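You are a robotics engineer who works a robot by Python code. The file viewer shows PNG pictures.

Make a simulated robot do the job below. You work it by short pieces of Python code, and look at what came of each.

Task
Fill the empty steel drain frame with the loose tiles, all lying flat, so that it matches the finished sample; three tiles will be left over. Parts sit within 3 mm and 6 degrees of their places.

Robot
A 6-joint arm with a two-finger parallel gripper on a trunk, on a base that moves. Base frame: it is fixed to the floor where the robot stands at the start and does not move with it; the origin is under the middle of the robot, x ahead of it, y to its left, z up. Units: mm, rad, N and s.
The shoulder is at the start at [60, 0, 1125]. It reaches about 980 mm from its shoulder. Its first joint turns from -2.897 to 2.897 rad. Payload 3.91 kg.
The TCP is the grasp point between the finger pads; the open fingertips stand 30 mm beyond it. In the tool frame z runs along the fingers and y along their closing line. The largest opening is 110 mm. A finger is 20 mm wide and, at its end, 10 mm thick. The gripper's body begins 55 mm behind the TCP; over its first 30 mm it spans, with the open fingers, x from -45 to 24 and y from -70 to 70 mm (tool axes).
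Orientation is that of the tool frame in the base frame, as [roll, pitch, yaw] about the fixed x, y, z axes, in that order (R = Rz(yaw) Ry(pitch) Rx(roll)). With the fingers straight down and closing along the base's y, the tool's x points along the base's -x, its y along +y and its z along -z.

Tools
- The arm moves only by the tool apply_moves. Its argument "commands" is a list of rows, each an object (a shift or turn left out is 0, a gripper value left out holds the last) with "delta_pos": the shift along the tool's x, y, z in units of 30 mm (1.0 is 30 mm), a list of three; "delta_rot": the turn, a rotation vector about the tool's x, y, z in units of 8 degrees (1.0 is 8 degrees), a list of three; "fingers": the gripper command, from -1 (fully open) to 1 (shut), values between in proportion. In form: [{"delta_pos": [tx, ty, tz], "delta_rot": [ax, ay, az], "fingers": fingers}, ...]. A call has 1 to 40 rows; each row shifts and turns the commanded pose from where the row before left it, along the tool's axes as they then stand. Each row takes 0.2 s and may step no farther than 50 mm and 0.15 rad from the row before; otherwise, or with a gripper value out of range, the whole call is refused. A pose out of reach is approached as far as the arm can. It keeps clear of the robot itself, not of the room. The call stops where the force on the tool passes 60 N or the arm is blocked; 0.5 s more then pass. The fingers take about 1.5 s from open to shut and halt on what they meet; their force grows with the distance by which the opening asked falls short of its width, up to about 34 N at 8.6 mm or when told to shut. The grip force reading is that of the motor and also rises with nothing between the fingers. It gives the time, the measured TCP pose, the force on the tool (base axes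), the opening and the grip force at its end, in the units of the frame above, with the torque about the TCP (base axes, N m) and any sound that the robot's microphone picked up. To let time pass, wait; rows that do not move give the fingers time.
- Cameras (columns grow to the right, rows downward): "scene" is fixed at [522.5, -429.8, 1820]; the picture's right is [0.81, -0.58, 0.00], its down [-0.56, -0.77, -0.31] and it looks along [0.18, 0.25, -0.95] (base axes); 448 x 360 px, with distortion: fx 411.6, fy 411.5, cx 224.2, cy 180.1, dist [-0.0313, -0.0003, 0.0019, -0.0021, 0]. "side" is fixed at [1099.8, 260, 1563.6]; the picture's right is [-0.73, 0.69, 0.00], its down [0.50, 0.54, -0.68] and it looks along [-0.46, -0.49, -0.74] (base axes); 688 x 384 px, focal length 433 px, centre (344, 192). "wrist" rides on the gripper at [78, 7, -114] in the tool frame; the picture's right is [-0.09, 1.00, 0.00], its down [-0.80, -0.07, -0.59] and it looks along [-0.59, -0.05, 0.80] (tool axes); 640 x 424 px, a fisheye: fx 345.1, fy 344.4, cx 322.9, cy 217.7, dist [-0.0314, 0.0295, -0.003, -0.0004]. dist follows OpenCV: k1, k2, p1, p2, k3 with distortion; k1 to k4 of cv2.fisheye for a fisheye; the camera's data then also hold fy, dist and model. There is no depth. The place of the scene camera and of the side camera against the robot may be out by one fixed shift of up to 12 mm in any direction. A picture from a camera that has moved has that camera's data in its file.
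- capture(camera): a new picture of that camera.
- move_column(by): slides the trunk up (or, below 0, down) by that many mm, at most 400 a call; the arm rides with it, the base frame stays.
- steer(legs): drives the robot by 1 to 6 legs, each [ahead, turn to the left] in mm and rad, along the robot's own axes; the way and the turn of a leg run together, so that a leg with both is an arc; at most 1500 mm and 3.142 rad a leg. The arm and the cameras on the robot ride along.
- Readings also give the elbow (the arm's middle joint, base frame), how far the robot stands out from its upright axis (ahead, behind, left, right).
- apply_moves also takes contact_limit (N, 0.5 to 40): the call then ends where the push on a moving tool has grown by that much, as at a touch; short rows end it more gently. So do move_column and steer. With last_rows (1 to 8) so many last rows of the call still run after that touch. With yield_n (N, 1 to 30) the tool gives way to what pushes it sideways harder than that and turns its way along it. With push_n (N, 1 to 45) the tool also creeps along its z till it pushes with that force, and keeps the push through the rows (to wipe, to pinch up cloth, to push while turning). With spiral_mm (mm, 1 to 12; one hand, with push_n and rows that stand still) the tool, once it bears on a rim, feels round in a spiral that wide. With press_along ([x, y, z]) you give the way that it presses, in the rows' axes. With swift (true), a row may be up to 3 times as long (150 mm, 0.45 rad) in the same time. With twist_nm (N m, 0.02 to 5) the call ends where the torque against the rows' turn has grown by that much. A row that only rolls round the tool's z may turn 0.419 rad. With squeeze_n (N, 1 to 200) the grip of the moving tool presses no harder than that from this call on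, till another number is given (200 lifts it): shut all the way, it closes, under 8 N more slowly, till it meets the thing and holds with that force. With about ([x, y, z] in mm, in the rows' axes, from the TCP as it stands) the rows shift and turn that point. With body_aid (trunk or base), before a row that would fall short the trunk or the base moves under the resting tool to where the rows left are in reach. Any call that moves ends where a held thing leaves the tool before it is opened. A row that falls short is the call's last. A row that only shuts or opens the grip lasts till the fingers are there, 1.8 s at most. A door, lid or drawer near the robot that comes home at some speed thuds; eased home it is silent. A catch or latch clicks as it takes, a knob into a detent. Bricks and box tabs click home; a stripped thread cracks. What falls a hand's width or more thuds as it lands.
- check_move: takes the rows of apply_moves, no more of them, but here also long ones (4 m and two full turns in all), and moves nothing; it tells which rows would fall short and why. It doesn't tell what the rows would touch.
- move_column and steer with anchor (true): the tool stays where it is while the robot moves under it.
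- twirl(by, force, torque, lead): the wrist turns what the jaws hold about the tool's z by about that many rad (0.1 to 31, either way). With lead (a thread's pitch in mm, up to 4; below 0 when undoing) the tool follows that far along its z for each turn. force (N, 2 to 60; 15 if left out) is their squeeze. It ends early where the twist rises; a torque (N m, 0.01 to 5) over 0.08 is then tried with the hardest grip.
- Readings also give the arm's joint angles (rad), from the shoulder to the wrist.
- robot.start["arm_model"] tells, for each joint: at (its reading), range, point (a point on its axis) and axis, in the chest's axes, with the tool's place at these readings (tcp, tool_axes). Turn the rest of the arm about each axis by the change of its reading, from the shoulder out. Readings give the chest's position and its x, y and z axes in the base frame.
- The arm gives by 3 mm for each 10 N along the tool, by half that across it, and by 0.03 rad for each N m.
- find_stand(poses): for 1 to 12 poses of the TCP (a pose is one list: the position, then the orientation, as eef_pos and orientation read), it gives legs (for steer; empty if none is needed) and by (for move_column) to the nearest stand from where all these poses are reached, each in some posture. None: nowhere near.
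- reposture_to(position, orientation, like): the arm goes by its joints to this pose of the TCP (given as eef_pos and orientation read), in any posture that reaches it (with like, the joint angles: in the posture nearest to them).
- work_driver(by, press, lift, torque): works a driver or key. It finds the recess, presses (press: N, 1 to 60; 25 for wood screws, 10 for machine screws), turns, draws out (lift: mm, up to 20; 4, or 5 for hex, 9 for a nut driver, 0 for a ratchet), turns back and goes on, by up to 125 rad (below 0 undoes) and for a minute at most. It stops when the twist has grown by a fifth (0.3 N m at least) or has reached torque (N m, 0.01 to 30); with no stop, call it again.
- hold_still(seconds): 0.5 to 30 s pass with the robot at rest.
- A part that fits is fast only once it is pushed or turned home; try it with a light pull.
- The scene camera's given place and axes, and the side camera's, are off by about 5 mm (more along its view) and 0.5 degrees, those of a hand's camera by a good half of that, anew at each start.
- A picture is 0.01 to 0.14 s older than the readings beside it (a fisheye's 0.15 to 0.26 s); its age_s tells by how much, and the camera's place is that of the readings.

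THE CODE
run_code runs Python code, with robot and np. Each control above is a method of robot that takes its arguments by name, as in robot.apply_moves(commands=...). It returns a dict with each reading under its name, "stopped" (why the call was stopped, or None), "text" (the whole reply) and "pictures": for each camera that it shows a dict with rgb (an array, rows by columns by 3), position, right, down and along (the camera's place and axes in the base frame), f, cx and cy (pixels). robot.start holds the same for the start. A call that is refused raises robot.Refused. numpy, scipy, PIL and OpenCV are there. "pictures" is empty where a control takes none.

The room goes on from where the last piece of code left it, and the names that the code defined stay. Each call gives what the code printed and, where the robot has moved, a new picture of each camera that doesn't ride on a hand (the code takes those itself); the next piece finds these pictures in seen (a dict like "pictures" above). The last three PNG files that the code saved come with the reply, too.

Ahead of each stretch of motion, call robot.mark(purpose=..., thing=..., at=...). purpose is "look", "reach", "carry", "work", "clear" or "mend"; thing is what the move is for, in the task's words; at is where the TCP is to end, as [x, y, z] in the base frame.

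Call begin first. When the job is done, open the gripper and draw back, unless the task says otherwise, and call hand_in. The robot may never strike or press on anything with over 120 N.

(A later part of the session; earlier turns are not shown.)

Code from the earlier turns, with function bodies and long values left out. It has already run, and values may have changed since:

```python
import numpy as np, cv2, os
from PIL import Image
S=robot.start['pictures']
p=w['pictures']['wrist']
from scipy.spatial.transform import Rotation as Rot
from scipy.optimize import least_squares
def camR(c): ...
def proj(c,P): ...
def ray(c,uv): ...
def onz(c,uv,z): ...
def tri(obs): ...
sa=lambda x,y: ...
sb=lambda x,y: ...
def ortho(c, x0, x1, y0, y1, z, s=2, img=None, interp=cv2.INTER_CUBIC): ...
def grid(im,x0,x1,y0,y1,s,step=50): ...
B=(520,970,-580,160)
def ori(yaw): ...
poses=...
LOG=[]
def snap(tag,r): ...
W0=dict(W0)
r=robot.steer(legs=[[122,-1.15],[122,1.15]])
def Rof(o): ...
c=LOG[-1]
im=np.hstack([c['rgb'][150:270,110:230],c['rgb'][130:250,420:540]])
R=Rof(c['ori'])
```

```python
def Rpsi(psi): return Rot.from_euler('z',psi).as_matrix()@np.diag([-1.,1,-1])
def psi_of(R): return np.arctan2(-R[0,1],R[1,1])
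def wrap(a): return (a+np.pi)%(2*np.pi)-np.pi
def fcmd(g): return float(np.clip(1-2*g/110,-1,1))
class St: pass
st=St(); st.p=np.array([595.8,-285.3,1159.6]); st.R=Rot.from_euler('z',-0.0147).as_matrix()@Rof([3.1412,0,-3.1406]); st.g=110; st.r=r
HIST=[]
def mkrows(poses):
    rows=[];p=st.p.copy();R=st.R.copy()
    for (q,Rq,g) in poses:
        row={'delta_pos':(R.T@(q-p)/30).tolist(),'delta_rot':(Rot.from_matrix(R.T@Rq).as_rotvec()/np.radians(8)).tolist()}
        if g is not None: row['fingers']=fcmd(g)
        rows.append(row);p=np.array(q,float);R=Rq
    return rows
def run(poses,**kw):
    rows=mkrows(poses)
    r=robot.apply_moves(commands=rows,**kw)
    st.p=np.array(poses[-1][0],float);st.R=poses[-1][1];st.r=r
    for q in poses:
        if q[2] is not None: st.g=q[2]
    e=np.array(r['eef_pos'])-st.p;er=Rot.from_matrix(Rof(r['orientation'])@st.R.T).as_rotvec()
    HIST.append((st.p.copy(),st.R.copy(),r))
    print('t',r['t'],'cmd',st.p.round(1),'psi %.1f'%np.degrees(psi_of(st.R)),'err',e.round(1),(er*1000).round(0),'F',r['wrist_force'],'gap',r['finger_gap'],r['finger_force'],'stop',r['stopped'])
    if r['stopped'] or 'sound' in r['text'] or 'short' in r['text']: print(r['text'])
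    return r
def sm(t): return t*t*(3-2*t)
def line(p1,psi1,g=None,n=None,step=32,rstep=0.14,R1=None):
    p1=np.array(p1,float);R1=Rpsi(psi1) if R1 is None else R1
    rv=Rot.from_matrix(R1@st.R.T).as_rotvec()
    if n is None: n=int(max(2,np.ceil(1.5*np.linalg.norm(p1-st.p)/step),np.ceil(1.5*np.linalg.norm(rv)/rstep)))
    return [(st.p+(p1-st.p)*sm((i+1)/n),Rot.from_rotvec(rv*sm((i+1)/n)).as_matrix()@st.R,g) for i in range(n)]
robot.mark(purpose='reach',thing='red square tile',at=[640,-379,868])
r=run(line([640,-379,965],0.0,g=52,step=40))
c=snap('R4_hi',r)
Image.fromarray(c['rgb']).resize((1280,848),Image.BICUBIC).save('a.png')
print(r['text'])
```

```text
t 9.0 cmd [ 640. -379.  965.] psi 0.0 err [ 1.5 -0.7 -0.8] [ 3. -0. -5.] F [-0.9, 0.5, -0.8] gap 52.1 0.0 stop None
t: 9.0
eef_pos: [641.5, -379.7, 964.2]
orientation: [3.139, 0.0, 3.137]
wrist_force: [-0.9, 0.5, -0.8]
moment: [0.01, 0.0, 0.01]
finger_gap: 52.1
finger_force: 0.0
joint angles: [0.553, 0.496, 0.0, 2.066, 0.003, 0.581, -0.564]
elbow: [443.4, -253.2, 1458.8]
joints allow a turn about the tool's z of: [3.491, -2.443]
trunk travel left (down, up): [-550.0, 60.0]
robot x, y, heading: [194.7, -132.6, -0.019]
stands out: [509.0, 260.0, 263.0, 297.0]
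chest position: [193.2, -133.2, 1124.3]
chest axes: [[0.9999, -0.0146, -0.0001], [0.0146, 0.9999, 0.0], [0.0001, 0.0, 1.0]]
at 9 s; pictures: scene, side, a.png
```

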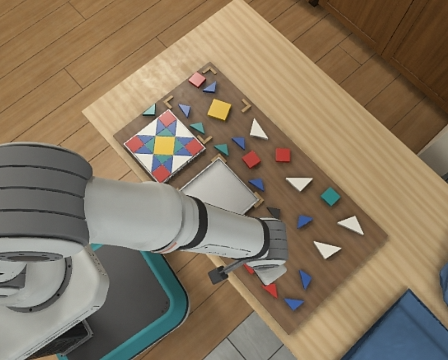

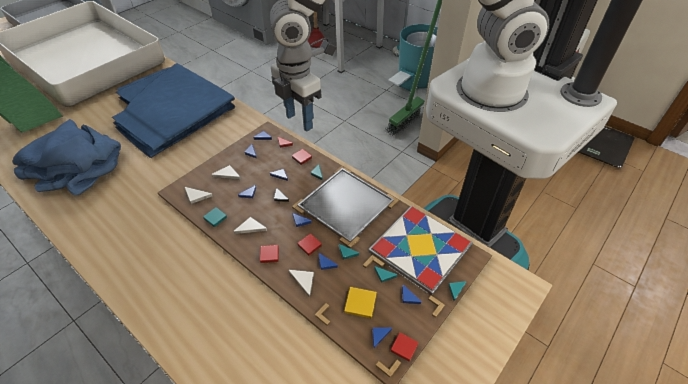

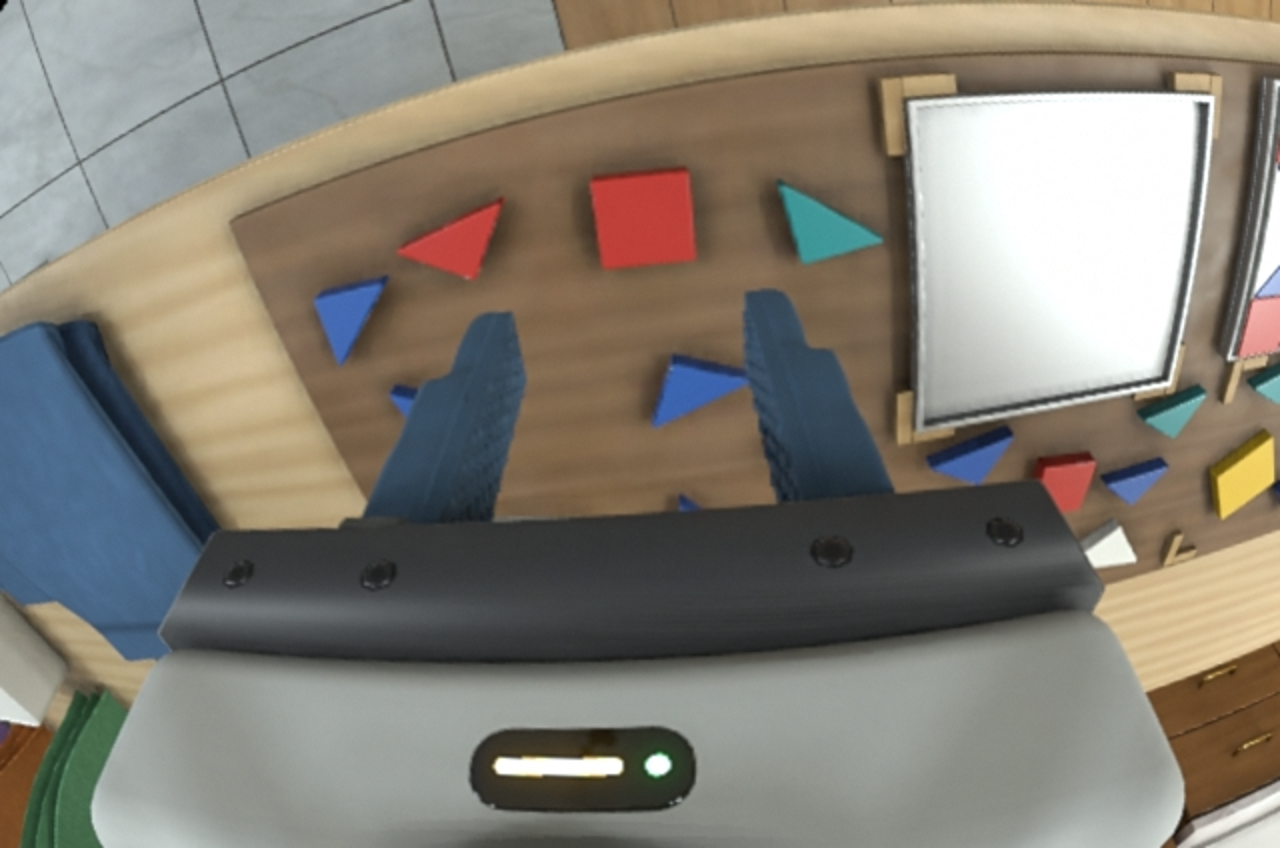

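```python
from scipy.ndimage import map_coordinates, gaussian_filter
from scipy.sparse import lil_matrix
def px2(c,r): return np.array([970-r/2,160-c/2])
TILES={}
def addtri(n,t,a,b,ap):
    a,b,ap=px2(*a),px2(*b),px2(*ap);m=(a+b)/2;d=b-a;nn=np.array([-d[1],d[0]]);nn*=np.sign(nn@(ap-m))
    TILES[n]=dict(t=t,pose=np.r_[(m+ap)/2,np.arctan2(nn[1],nn[0])])
def addsq(n,t,cs):
    cs=np.array([px2(*q) for q in cs]);d=cs[1]-cs[0]+cs[2]-cs[3]
    TILES[n]=dict(t=t,pose=np.r_[cs.mean(0),(np.arctan2(d[1],d[0])+np.pi/4)%(np.pi/2)-np.pi/4])
addsq('R1','S',[(70,283),(136,267),(156,335),(88,353)]);addsq('R2','S',[(727,156),(778,200),(735,254),(682,208)])
addsq('R3','S',[(618,313),(692,313),(692,386),(618,386)]);addsq('R4','S',[(1041,624),(1113,624),(1113,696),(1041,696)])
addsq('Y','Y',[(343,249),(400,329),(319,388),(260,306)]);addsq('XS','S',[(1000,117),(1073,109),(1081,182),(1009,190)])
for n,v in dict(W1=((478,196),(616,212),(543,275)),W2=((917,158),(835,273),(935,256)),W3=((1160,211),(1283,143),(1186,113)),W4=((1163,360),(1270,270),(1263,371))).items(): addtri(n,'W',*v)
for n,v in dict(B1=((179,231),(188,326),(230,275)),B2=((175,476),(271,485),(225,430)),B3=((499,365),(593,346),(536,306)),B4=((738,435),(828,400),(768,370)),
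 B5=((1077,287),(1071,383),(1025,333)),B6=((1003,514),(1088,474),(1065,541)),B7=((1228,497),(1315,536),(1290,471)),B8=((1289,638),(1352,568),(1355,637)),
 T1=((100,573),(120,667),(155,612)),T2=((313,499),(400,464),(340,435)),T3=((483,465),(572,433),(513,402)),T4=((895,635),(978,682),(962,616)),
 XK=((900,440),(993,443),(946,393)),XR=((1180,688),(1268,661),(1212,628))).items(): addtri(n,'T',*v)
G=dict(S=35.,Y=50.,W=69.,T=49.,zm=834.,th=8.)
def shape(t,g=None):
    g=G if g is None else g;s=g[t]
    if t in 'SY': return np.array([[1,1],[-1,1],[-1,-1],[1,-1]])*s/2
    return np.array([[s/4,0],[-s/4,s/2],[-s/4,-s/2]])
def R2(a): return np.array([[np.cos(a),-np.sin(a)],[np.sin(a),np.cos(a)]])
def poly(t,pose,g=None): return shape(t,g)@R2(pose[2]).T+pose[:2]
# hand-eye as given
HE0p=np.mean([Rof(c['ori']).T@(c['position']-c['eef']) for c in LOG],0)
HE0R=Rot.from_matrix([Rof(c['ori']).T@camR(c) for c in LOG]).mean().as_matrix()
HE=np.zeros(6)
def toolpose(c):
    R1=Rof(c['ori']);R2_=camR(c)@HE0R.T
    R=Rot.from_matrix([R1,R2_]).mean().as_matrix()
    return (c['eef']+c['position']-R@HE0p)/2,R
def mkcam(c,he=None,d=None):
    he=HE if he is None else he
    d=c.get('d',np.zeros(6)) if d is None else d
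    if 'tp' not in c: c['tp']=toolpose(c)
    p,R=c['tp'];p=p+d[:3];R=Rot.from_rotvec(d[3:]/1000).as_matrix()@R
    Rc=R@Rot.from_rotvec(he[3:]/1000).as_matrix()@HE0R
    return dict(position=p+R@(HE0p+he[:3]),right=Rc[:,0],down=Rc[:,1],along=Rc[:,2],f=c['f'],fy=c['fy'],cx=c['cx'],cy=c['cy'],dist=c['dist'],model='fisheye',rgb=c['rgb'],P=p,R=R)
def toolcam(he=None):
    he=HE if he is None else he;c=LOG[0]
    Rc=Rot.from_rotvec(he[3:]/1000).as_matrix()@HE0R
    return dict(position=HE0p+he[:3],right=Rc[:,0],down=Rc[:,1],along=Rc[:,2],f=c['f'],fy=c['fy'],cx=c['cx'],cy=c['cy'],dist=c['dist'],model='fisheye')
c=LOG[-1]
c2=robot.capture(camera='wrist')['pictures']['wrist']
print('repeat diff',np.abs(c2['rgb'].astype(float)-c['rgb']).mean(),c2['position']-c['position'])
Image.fromarray(c['rgb'][70:210,190:450]).resize((1560,840),Image.BICUBIC).save('a.png')
Image.fromarray(c['rgb'][20:230,430:640]).resize((1260,1260),Image.BICUBIC).save('b.png')
Image.fromarray(LOG[1]['rgb'][20:180,310:590]).resize((1680,960),Image.BICUBIC).save('c.png')
```

```text
repeat diff 6.420328468946541 [0. 0. 0.]
at 9 s; pictures: a.png, b.png, c.png
```

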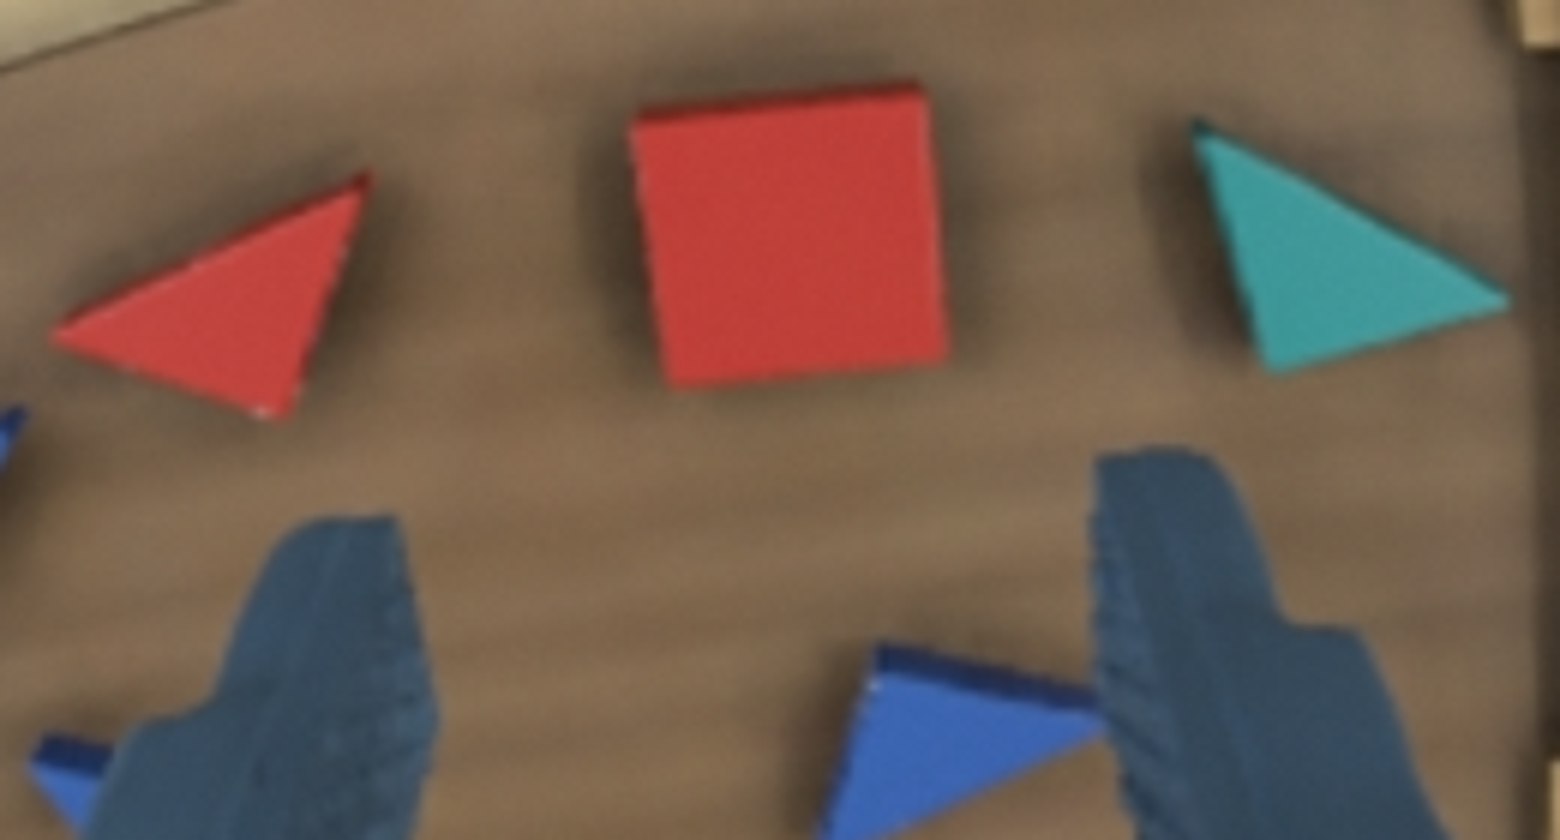

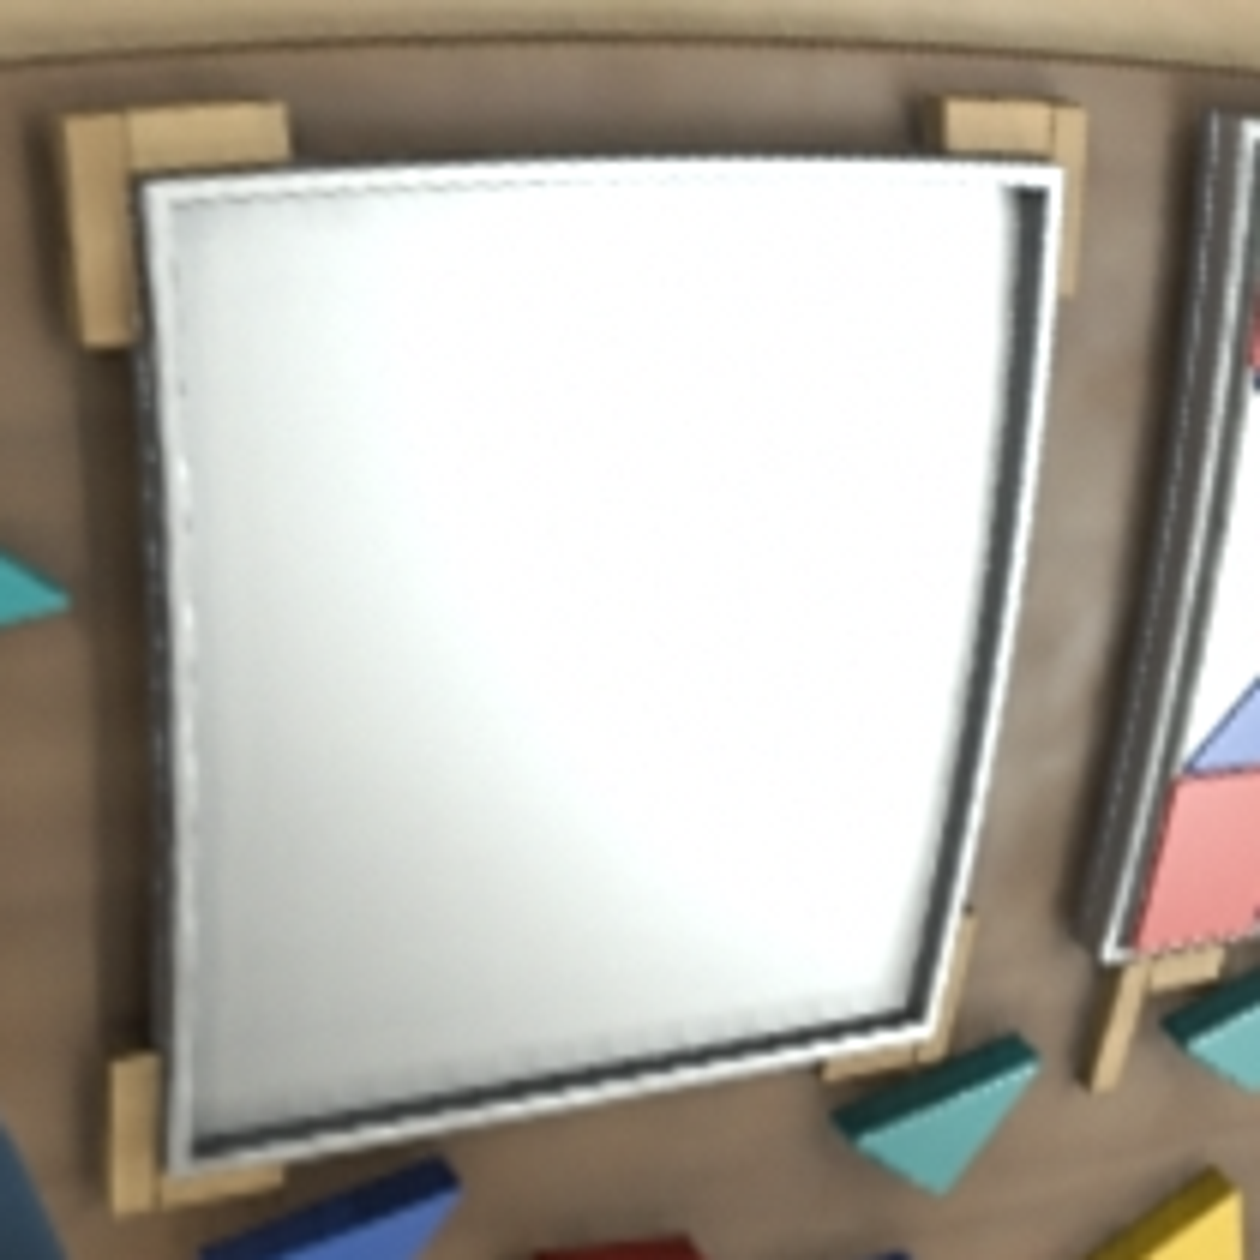

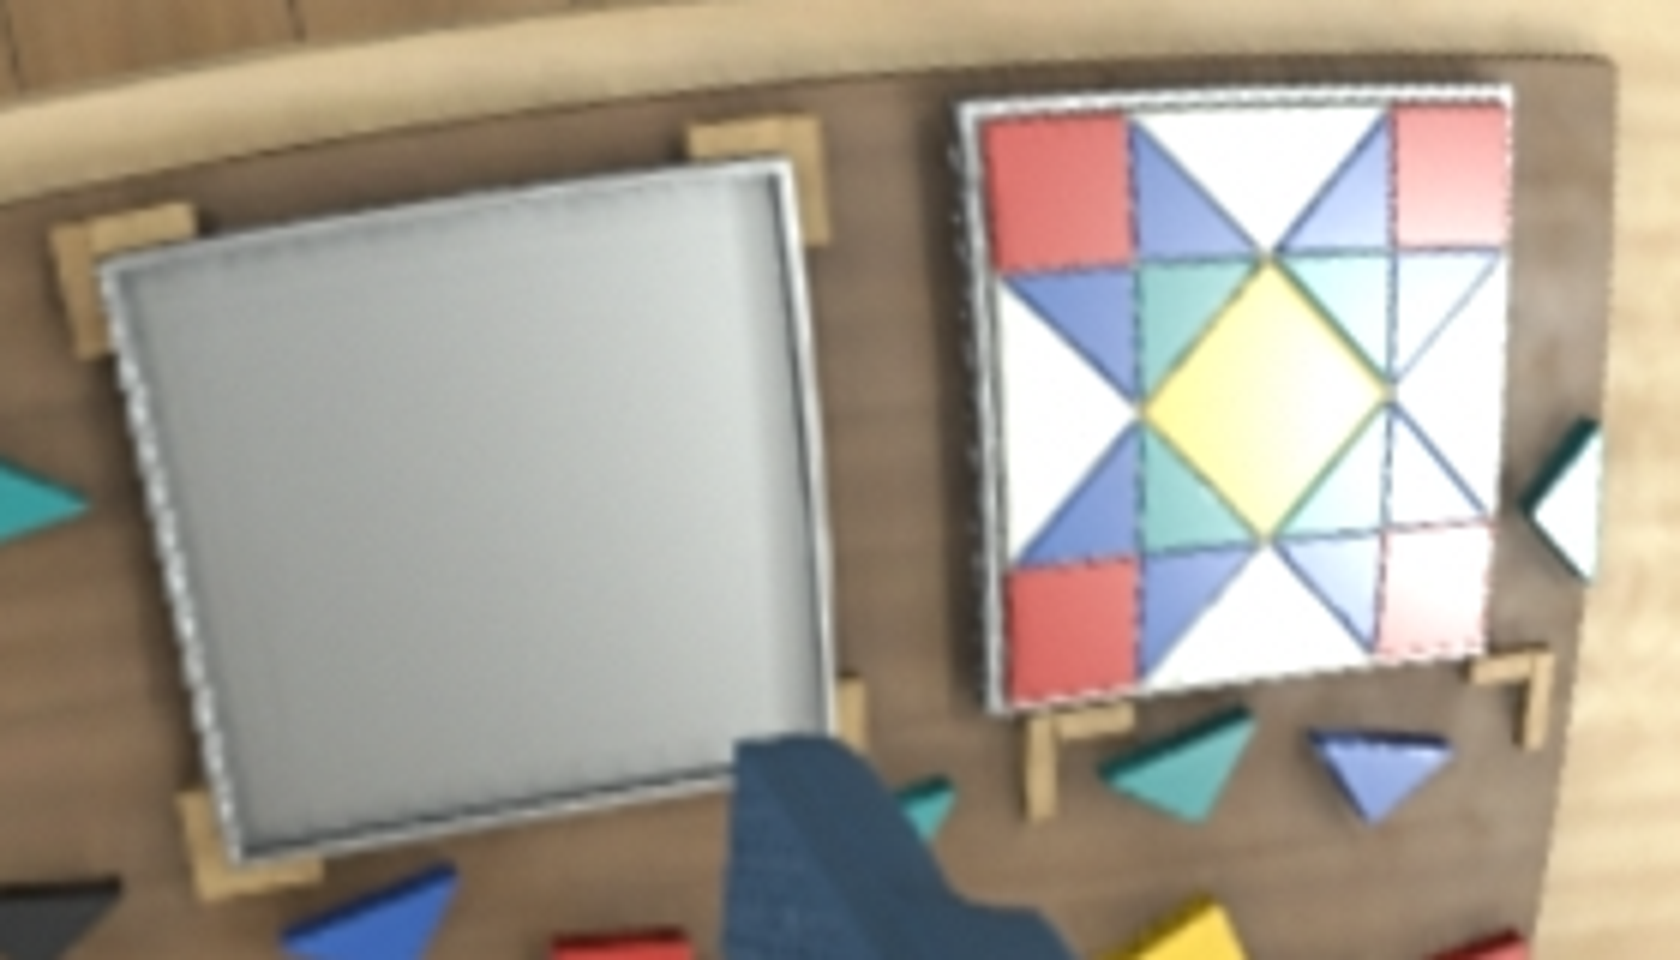

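```python
def snap(tag,r=None,n=3):
    r=st.r if r is None else r
    cs=[robot.capture(camera='wrist')['pictures']['wrist'] for i in range(n)]
    c=dict(cs[-1]);c['rgb']=np.round(np.mean([q['rgb'] for q in cs],0)).astype(np.uint8)
    c.update(tag=tag,eef=np.array(r['eef_pos'],float),ori=np.array(r['orientation'],float),gap=r['finger_gap'],q=np.array(r['joint angles']),cmd=(st.p.copy(),st.R.copy()))
    c['loose']=[k for k in TILES if TILES[k].get('at','mat')=='mat']
    LOG.append(c);return c
for c in LOG: c['loose']=list(TILES)
def hullmask(m,uv): cv2.fillConvexPoly(m,np.round(cv2.convexHull(uv.astype(np.float32))[:,0]*16).astype(np.int32),1,shift=4)
def gripmask(gap,dil=3):
    m=np.zeros((424,640),np.uint8);tc=toolcam()
    cv2.fillPoly(m,[np.array([[0,424],[0,330],[78,314],[106,263],[170,259],[320,253],[520,239],[540,240],[555,295],[600,390],[640,424]])],1)
    for s in (1,-1):
        for (z0,z1,t0,t1,w0,w1) in ((30,6,10,11,10,10.5),(8,-60,17,22,11,16)):
            P=[(sx*w,s*(gap/2+dy),z) for z,t,w in ((z0,t0,w0),(z1,t1,w1)) for sx in (1,-1) for dy in (0,t)]
            hullmask(m,proj(tc,P))
    return cv2.dilate(m,np.ones((2*dil+1,2*dil+1),np.uint8))
def sample(img,uv): return np.stack([map_coordinates(img[...,k],[uv[...,1],uv[...,0]],order=1,mode='nearest') for k in range(3)],-1)
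def findedge(c,uv,nr,mode,L=3.,thr=5.,frac=0.4):
    if 'sm' not in c: c['sm']=gaussian_filter(c['rgb'].astype(np.float32),(0.6,0.6,0))
    s=np.arange(-L-0.75,L+0.751,0.25);tg=np.stack([-nr[:,1],nr[:,0]],1)
    pr=sum(sample(c['sm'],uv[:,None]+s[None,:,None]*nr[:,None]+k*tg[:,None]) for k in (-1.5,-0.75,0,0.75,1.5))/5
    g=np.linalg.norm(pr[:,4:]-pr[:,:-4],axis=2)/np.sqrt(3);s=s[2:-2]
    out=np.full(len(uv),np.nan)
    for i in range(len(uv)):
        gi=g[i];k=np.where((gi[1:-1]>=gi[:-2])&(gi[1:-1]>gi[2:])&(gi[1:-1]>max(thr,frac*gi.max())))[0]+1
        if not len(k): continue
        j=k[0] if mode=='first' else k[-1] if mode=='last' else k[np.argmin(np.abs(s[k]))] if mode=='near' else k[np.argmax(gi[k])]
        a=max(j-3,0);b=min(j+4,len(s));w=np.clip(gi[a:b]-0.75*gi[j],0,None)
        out[i]=(w*s[a:b]).sum()/w.sum()
    return out
def edgepts(V,e,t,z): 
    a=V[e];b=V[(e+1)%len(V)];return np.c_[a+(b-a)*t[:,None],z]
def meas_prism(c,cam,V,zt,zb,mask,L=3.,bottom=True,margin=3.,minw=3.0,sp=3.):
    obs=[]
    for e in range(len(V)):
        a,b=V[e],V[(e+1)%len(V)];l=np.linalg.norm(b-a);d=(b-a)/l;n=np.array([d[1],-d[0]])
        lp=np.linalg.norm(np.diff(proj(cam,[[*a,zt],[*b,zt]]),axis=0));mg=max(margin*l/lp*(1.6 if len(V)==3 else 1),2.0)
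        k=int(lp*(1-2*mg/l)/sp)
        if k<2: continue
        t=np.linspace(mg/l,1-mg/l,k);E=np.full(k,e)
        for top in (1,0):
            P=edgepts(V,E,t,np.full(k,zt if top else zb));uv=proj(cam,P)
            tg=proj(cam,P+np.r_[d,0]*.1)-uv;tg/=np.linalg.norm(tg,axis=1)[:,None];nr=np.stack([-tg[:,1],tg[:,0]],1)
            nr*=np.sign(((proj(cam,P+np.r_[n,0]*.1)-uv)*nr).sum(1))[:,None]
            if top: wd=((proj(cam,P-[0,0,zt-zb])-uv)*nr).sum(1)
            ok=(uv[:,0]>6)&(uv[:,0]<633)&(uv[:,1]>6)&(uv[:,1]<417)
            iu=np.clip(np.round(uv).astype(int),0,[639,423]);ok&=mask[iu[:,1],iu[:,0]]==0
            ok&=((wd<0.7)|(wd>minw)) if top else (wd>minw)&bottom
            if not ok.any(): continue
            s=findedge(c,uv[ok],nr[ok],'first' if top else 'last',L)
            m=np.c_[E[ok],t[ok],np.full(ok.sum(),top),uv[ok]+nr[ok]*s[:,None],nr[ok]]
            obs.append(m[np.isfinite(s)])
    return np.vstack(obs) if obs else np.zeros((0,7))
def res_prism(cam,V,zt,zb,o):
    P=edgepts(V,o[:,0].astype(int),o[:,1],np.where(o[:,2]>0,zt,zb))
    return ((proj(cam,P)-o[:,3:5])*o[:,5:7]).sum(1)
def draw(c,items,box=None,s=4,pts=None):
    im=c['rgb'];x0,y0,x1,y1=box or (0,0,640,424)
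    im=cv2.resize(im[y0:y1,x0:x1],None,fx=s,fy=s,interpolation=cv2.INTER_CUBIC)
    T=lambda uv:np.round(((uv-[x0,y0]+.5)*s-.5)*16).astype(np.int32)
    for cam,V,z,col in items:
        P=np.vstack([edgepts(V,np.full(8,e),np.arange(8)/8,np.full(8,z)) for e in range(len(V))])
        cv2.polylines(im,[T(proj(cam,P))],True,col,1,cv2.LINE_AA,4)
    if pts is not None:
        for q in T(pts): cv2.circle(im,(int(q[0]),int(q[1])),20,(255,0,255),-1,cv2.LINE_AA,4)
    return im
FOBS=[(109.8,1,-1,(199.3,162.7)),(109.8,-1,-1,(208.6,194.6)),(109.8,1,1,(432.3,143.1)),(109.8,-1,1,(430.1,178.1)),(52.1,1,-1,(255.8,155.4)),(52.1,-1,-1,(262.9,188.7)),(52.1,1,1,(372.1,145.7))]
FP=np.array([0.,10.,30.])
def fres(he,fp):
    tc=toolcam(he)
    return (proj(tc,[(sx*fp[1],sy*(g/2+fp[0]),fp[2]) for g,sx,sy,uv in FOBS])-np.array([f[3] for f in FOBS])).ravel()
sol=least_squares(lambda x:np.r_[fres(x[:6],x[6:])/.5,x[:3]/2.5,x[3:6]/5,(x[6:]-[0,10,30])/[1,.7,.3]],np.r_[np.zeros(6),FP])
print(sol.x,fres(sol.x[:6],sol.x[6:]));HE=sol.x[:6];FP=sol.x[6:]
ims=[]
for c in LOG[1:3]:
    cam=mkcam(c);it=[(cam,poly(T['t'],T['pose']),G['zm']+G['th'],(0,255,0)) for T in TILES.values()]
    im=draw(c,it,(100,20,640,280),3);m=cv2.resize(gripmask(c['gap'])[20:280,100:640],None,fx=3,fy=3,interpolation=0);im[m>0]=im[m>0]//2+np.array([100,0,0],np.uint8)
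    ims.append(im)
Image.fromarray(ims[0]).save('a.png');Image.fromarray(ims[1]).save('b.png')
```

```text
[-2.9342  3.4703  1.5628 -2.0085 -1.0274 -1.473   0.8979  9.404  29.9775] [-0.0111 -0.4669  0.2383 -0.1753  0.2361  0.055  -0.2292 -0.4724 -0.008   0.124  -0.1008  0.7029 -0.0444  0.2266]
at 9 s; pictures: a.png, b.png
```

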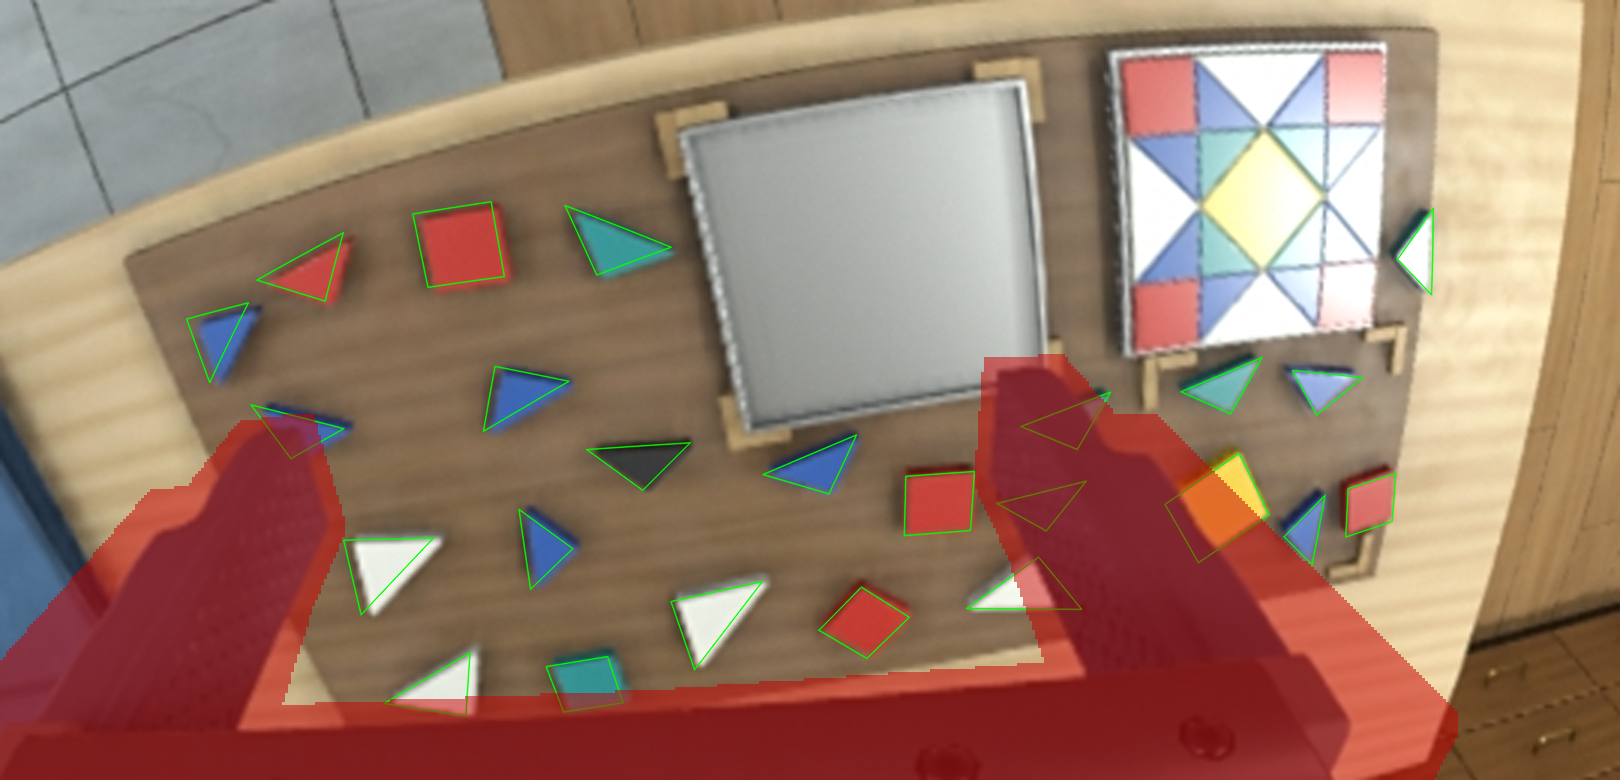

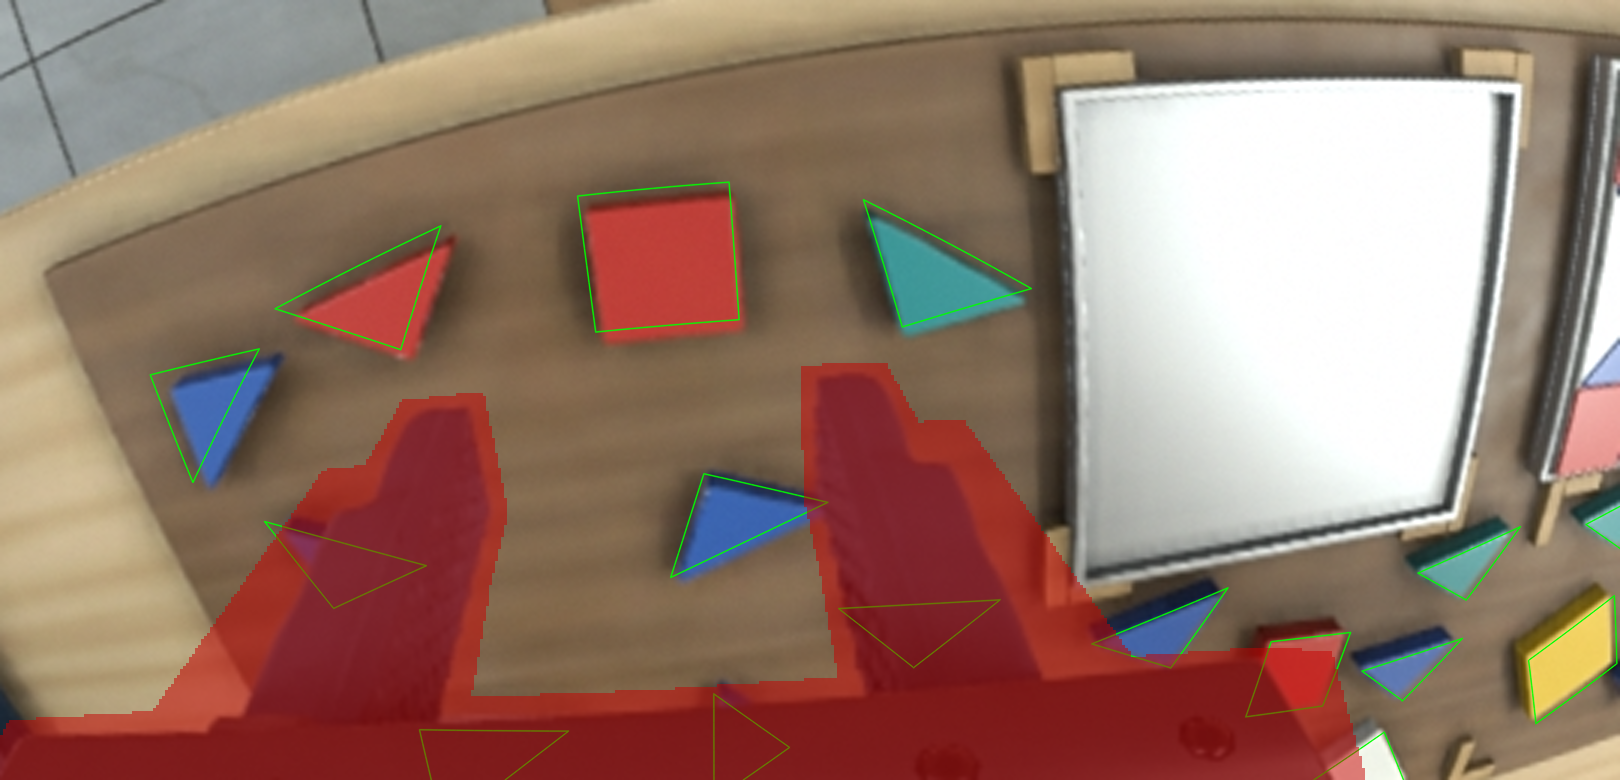

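```python
def coarse(c,cam,t,pose,zt,zb,mask,rng=4.,step=0.5):
    if 'sm' not in c: c['sm']=gaussian_filter(c['rgb'].astype(np.float32),(0.6,0.6,0))
    V=poly(t,pose);n=len(V);E=np.repeat(np.arange(n),8);tt=np.tile(np.linspace(.15,.85,8),n)
    P=edgepts(V,E,tt,np.full(len(E),zt));d=V[(E+1)%n]-V[E];d/=np.linalg.norm(d,axis=1)[:,None];N=np.c_[d[:,1],-d[:,0],0*E]
    uv=proj(cam,P);iu=np.round(uv).astype(int)
    ok=(iu[:,0]>4)&(iu[:,0]<635)&(iu[:,1]>4)&(iu[:,1]<419);iu=np.clip(iu,0,[639,423]);ok&=mask[iu[:,1],iu[:,0]]==0
    if ok.sum()<0.4*len(ok): return None
    P=P[ok];N=N[ok];uv=uv[ok]
    nr=proj(cam,P+N*.1)-uv;nr/=np.linalg.norm(nr,axis=1)[:,None]
    Jx=proj(cam,P+[1,0,0])-uv;Jy=proj(cam,P+[0,1,0])-uv
    gs=np.arange(-rng,rng+.01,step);DX,DY=[a.ravel() for a in np.meshgrid(gs,gs)]
    U=uv[None]+DX[:,None,None]*Jx[None]+DY[:,None,None]*Jy[None]
    ci=np.median(sample(c['sm'],uv-4*nr),0)
    di=np.linalg.norm(sample(c['sm'],U-1.2*nr)-ci,axis=2);do=np.linalg.norm(sample(c['sm'],U+1.2*nr)-ci,axis=2)
    sc=(np.minimum(do,70)-np.minimum(di,70)).mean(1);k=np.argmax(sc)
    return pose+[DX[k],DY[k],0]
def fit_tile(c,cam,t,pose,zt,zb,mask,rng=4.,bottom=True,prior=(3,3,.1),**kw):
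    p0=np.array(pose,float)
    p=coarse(c,cam,t,p0,zt,zb,mask,rng) if rng else p0.copy()
    if p is None: return None,None,None
    for L in (3.,2.,1.75):
        o=meas_prism(c,cam,poly(t,p),zt,zb,mask,L,bottom,**kw)
        if len(o)<6: return None,None,None
        s=least_squares(lambda x:np.r_[res_prism(cam,poly(t,x),zt,zb,o),(x-p0)/prior*.3],p,loss='soft_l1',f_scale=.3,x_scale=[1,1,.05]);p=s.x
    return p,o,np.sqrt(np.mean(s.fun[:-3]**2))
def observe(c,rng=4.,maxd=420,verbose=False):
    cam=mkcam(c);mask=c.get('mask',None)
    if mask is None: mask=gripmask(c['gap'])
    c['obs']={}
    for k in c['loose']:
        T=TILES[k]
        if np.linalg.norm(T['pose'][:2]-cam['position'][:2])>maxd: continue
        p,o,e=fit_tile(c,cam,T['t'],T['pose'],G['zm']+G['th'],G['zm'],mask,rng)
        if p is None: continue
        if verbose: print(k,(p-T['pose']).round(2),len(o),round(e,2))
        if e<1.0: c['obs'][k]=o
GK=['S','Y','W','T','zm','th']
def BA(pics,verbose=True):
    global HE,FP
    names=sorted({k for c in pics for k in c['obs']})
    x0=np.r_[HE,FP,[G[k] for k in GK],np.concatenate([TILES[k]['pose'] for k in names]),np.concatenate([c.get('d',np.zeros(6)) for c in pics])]
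    it=15;ip=it+3*len(names);tp0=x0[it:ip].copy()
    def f(x,sp=False):
        g=dict(zip(GK,x[9:15]));out=[fres(x[:6],x[6:9])/.4,x[:3]/3,x[3:6]/5,(x[6:9]-[0,10,30])/[1,.7,.2],(x[it:ip]-tp0)/np.tile([10,10,.3],len(names))];cols=[list(range(9))]*4+[list(range(it,ip))]
        for i,c in enumerate(pics):
            d=x[ip+6*i:ip+6*i+6];cam=mkcam(c,x[:6],d);ci=list(range(ip+6*i,ip+6*i+6))
            out.append(d/[.3,.3,.3,1,1,1]);cols.append(ci)
            for k,o in c['obs'].items():
                j=it+3*names.index(k);e=res_prism(cam,poly(TILES[k]['t'],x[j:j+3],g),g['zm']+g['th'],g['zm'],o)
                e=np.sign(e)*np.sqrt(2*.16*(np.sqrt(1+e*e/.16)-1))
                out.append(e/1.0);cols.append(list(range(6))+list(range(9,15))+[j,j+1,j+2]+ci)
        if sp:
            M=lil_matrix((sum(map(len,out)),len(x)),dtype=int);a=0
            for o,cc in zip(out,cols): M[a:a+len(o),cc]=1;a+=len(o)
            return M
        return np.concatenate(out)
    from scipy.optimize._numdiff import approx_derivative,group_columns
    M=f(x0,True).tocsr();grp=group_columns(M);x=x0
    for i in range(8):
        J=approx_derivative(f,x,method='2-point',abs_step=1e-5,sparsity=(M,grp));H=(J.T@J).toarray();dx=-np.linalg.solve(H,J.T@f(x));x=x+dx
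        if np.abs(dx).max()<3e-3: break
    sd=np.sqrt(np.diag(np.linalg.inv(H)))
    HE=x[:6];FP=x[6:9];G.update(zip(GK,x[9:15]))
    for j,k in enumerate(names): TILES[k]['pose']=x[it+3*j:it+3*j+3]
    for i,c in enumerate(pics): c['d']=x[ip+6*i:ip+6*i+6]
    if verbose: print('HE',HE.round(2),sd[:6].round(2),'FP',FP.round(2),{k:round(float(v),2) for k,v in G.items()},sd[9:15].round(2),'rms',np.sqrt(np.mean(f(x)**2)).round(3))
G.update(S=34.5,T=47.,W=67.,Y=49.)
for c in LOG[1:3]: observe(c,5)
BA(LOG[1:3])
for c in LOG[1:3]: observe(c,1.5,verbose=True)
BA(LOG[1:3])
print(TILES['R4'],[c['d'] for c in LOG[1:3]])
for c,f in zip(LOG[1:3],('a.png','b.png')):
    cam=mkcam(c);it=[(cam,poly(T['t'],T['pose']),G['zm']+G['th'],(0,255,0)) for T in TILES.values()]
    Image.fromarray(draw(c,it,(140,60,600,270),4,np.vstack([o[:,3:5] for o in c['obs'].values()]))).save(f)
```

```text
Traceback (most recent call last):
  File "code10", line 70, in <module>
    BA(LOG[1:3])
    ~~^^^^^^^^^^
  File "code10", line 61, in BA
    J=approx_derivative(f,x,method='2-point',abs_step=1e-5,sparsity=(M,grp));H=(J.T@J).toarray();dx=-np.linalg.solve(H,J.T@f(x));x=x+dx
                                                                                                     ~~~~~~~~~~~~~~~^^^^^^^^^^^^
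numpy.linalg.LinAlgError: Singular matrix
at 9 s; pictures: none, as the robot has not moved
```

```python
from scipy.optimize._numdiff import approx_derivative,group_columns
def BA(pics,verbose=True,zprior=None):
    global HE,FP
    names=sorted({k for c in pics for k in c['obs']})
    x0=np.r_[HE,FP,[G[k] for k in GK],np.concatenate([TILES[k]['pose'] for k in names]),np.concatenate([c.get('d',np.zeros(6)) for c in pics])]
    it=15;ip=it+3*len(names);tp0=x0[it:ip].copy();g0=x0[9:15].copy();gs=np.array([3,3,3,3,10,3.])
    if zprior: g0[4],gs[4]=zprior
    def f(x,sp=False):
        g=dict(zip(GK,x[9:15]));out=[fres(x[:6],x[6:9])/.4,x[:3]/3,x[3:6]/5,(x[6:9]-[0,10,30])/[1,.7,.2],(x[9:15]-g0)/gs,(x[it:ip]-tp0)/np.tile([10,10,.3],len(names))];cols=[list(range(9))]*4+[list(range(9,15)),None]
        for i,c in enumerate(pics):
            d=x[ip+6*i:ip+6*i+6];cam=mkcam(c,x[:6],d);ci=list(range(ip+6*i,ip+6*i+6))
            out.append(d/[.3,.3,.3,1,1,1]);cols.append(ci)
            for k,o in c['obs'].items():
                j=it+3*names.index(k);e=res_prism(cam,poly(TILES[k]['t'],x[j:j+3],g),g['zm']+g['th'],g['zm'],o)
                e=np.sign(e)*np.sqrt(2*.16*(np.sqrt(1+e*e/.16)-1))
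                out.append(e/.7);cols.append(list(range(6))+list(range(9,15))+[j,j+1,j+2]+ci)
        if sp:
            M=lil_matrix((sum(map(len,out)),len(x)),dtype=int);a=0
            for o,cc in zip(out,cols):
                if cc is None:
                    for q in range(len(o)): M[a+q,it+q]=1
                else: M[a:a+len(o),cc]=1
                a+=len(o)
            return M
        return np.concatenate(out)
    M=f(x0,True).tocsr();grp=group_columns(M);x=x0
    for i in range(10):
        J=approx_derivative(f,x,method='2-point',abs_step=1e-5,sparsity=(M,grp));H=(J.T@J).toarray();dx=-np.linalg.solve(H,J.T@f(x));x=x+dx*(1 if i==0 else .7)
        if np.abs(dx).max()<5e-3: break
    sd=np.sqrt(np.diag(np.linalg.inv(H)))
    HE=x[:6];FP=x[6:9];G.update(zip(GK,x[9:15]))
    for j,k in enumerate(names): TILES[k]['pose']=x[it+3*j:it+3*j+3]
    for i,c in enumerate(pics): c['d']=x[ip+6*i:ip+6*i+6]
    if verbose: print('HE',HE.round(2),sd[:6].round(2),'FP',FP.round(2),{k:round(float(v),2) for k,v in G.items()},sd[9:15].round(2),'rms',np.sqrt(np.mean(f(x)**2)).round(3))
BA(LOG[1:3])
for c in LOG[1:3]: observe(c,2.5,verbose=True)
BA(LOG[1:3])
print(TILES['R4'],[c['d'] for c in LOG[1:3]])
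for c,f in zip(LOG[1:3],('a.png','b.png')):
    cam=mkcam(c);it=[(cam,poly(T['t'],T['pose']),G['zm']+G['th'],(0,255,0)) for T in TILES.values()]
    Image.fromarray(draw(c,it,(140,60,600,270),4,np.vstack([o[:,3:5] for o in c['obs'].values()]))).save(f)
```

```text
HE [-2.77  3.77  1.72 -0.38 -2.28 -0.86] [0.53 0.4  0.76 2.   2.5  1.78] FP [ 0.9   9.4  29.99] {'S': 35.01, 'Y': 49.0, 'W': 70.16, 'T': 48.19, 'zm': 830.34, 'th': 8.87} [0.29 3.   1.16 0.64 1.61 0.27] rms 0.262
R2 [-0.01  0.02  0.  ] 8 0.03
R3 [ 0.13 -0.01  0.01] 18 0.14
R4 [-0.25  0.08 -0.01] 12 0.1
XS [3.73 2.07 0.04] 10 0.2
W1 [ 0.37  0.04 -0.01] 8 0.04
W2 [-0.05  0.05 -0.  ] 22 0.23
W4 [ 0.05 -0.07  0.01] 20 0.18
B4 [0.06 0.41 0.01] 7 0.03
B5 [ 0.04 -0.02 -0.  ] 8 0.05
B6 [ 0.18 -0.22 -0.01] 10 0.07
B7 [4.34 2.34 0.03] 13 0.13
T1 [-0.01  0.02  0.  ] 12 0.16
T2 [1.16 0.77 0.01] 17 0.12
T4 [-0.03 -0.07 -0.01] 10 0.04
XK [-0.04 -0.03  0.  ] 8 0.06
R4 [ 0.53 -0.    0.  ] 66 0.37
W1 [-0.24 -0.01 -0.01] 9 0.32
B3 [0.   0.03 0.  ] 24 0.09
B4 [ 0.05 -0.16 -0.  ] 29 0.1
B6 [-0.    0.04  0.  ] 31 0.13
B8 [ 2.8   0.15 -0.  ] 25 0.2
T3 [-0.04 -0.   -0.  ] 22 0.39
T4 [0.01 0.   0.  ] 11 0.06
XR [ 0.01 -0.   -0.  ] 10 0.06
HE [-2.72  3.7   1.84 -0.73 -2.94 -1.02] [0.53 0.39 0.76 1.98 2.45 1.76] FP [ 0.87  9.4  29.99] {'S': 34.76, 'Y': 49.0, 'W': 70.65, 'T': 48.46, 'zm': 829.78, 'th': 8.66} [0.24 3.   0.87 0.61 1.56 0.23] rms 0.271
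{'t': 'S', 'pose': array([ 644.9716, -377.5377,    0.0143])} [array([ 0.0608, -0.044 ,  0.    , -0.2122, -0.1461,  0.0936]), array([-0.0835,  0.0343,  0.0005,  0.1372,  0.0495, -0.0555])]
at 9 s; pictures: a.png, b.png
```

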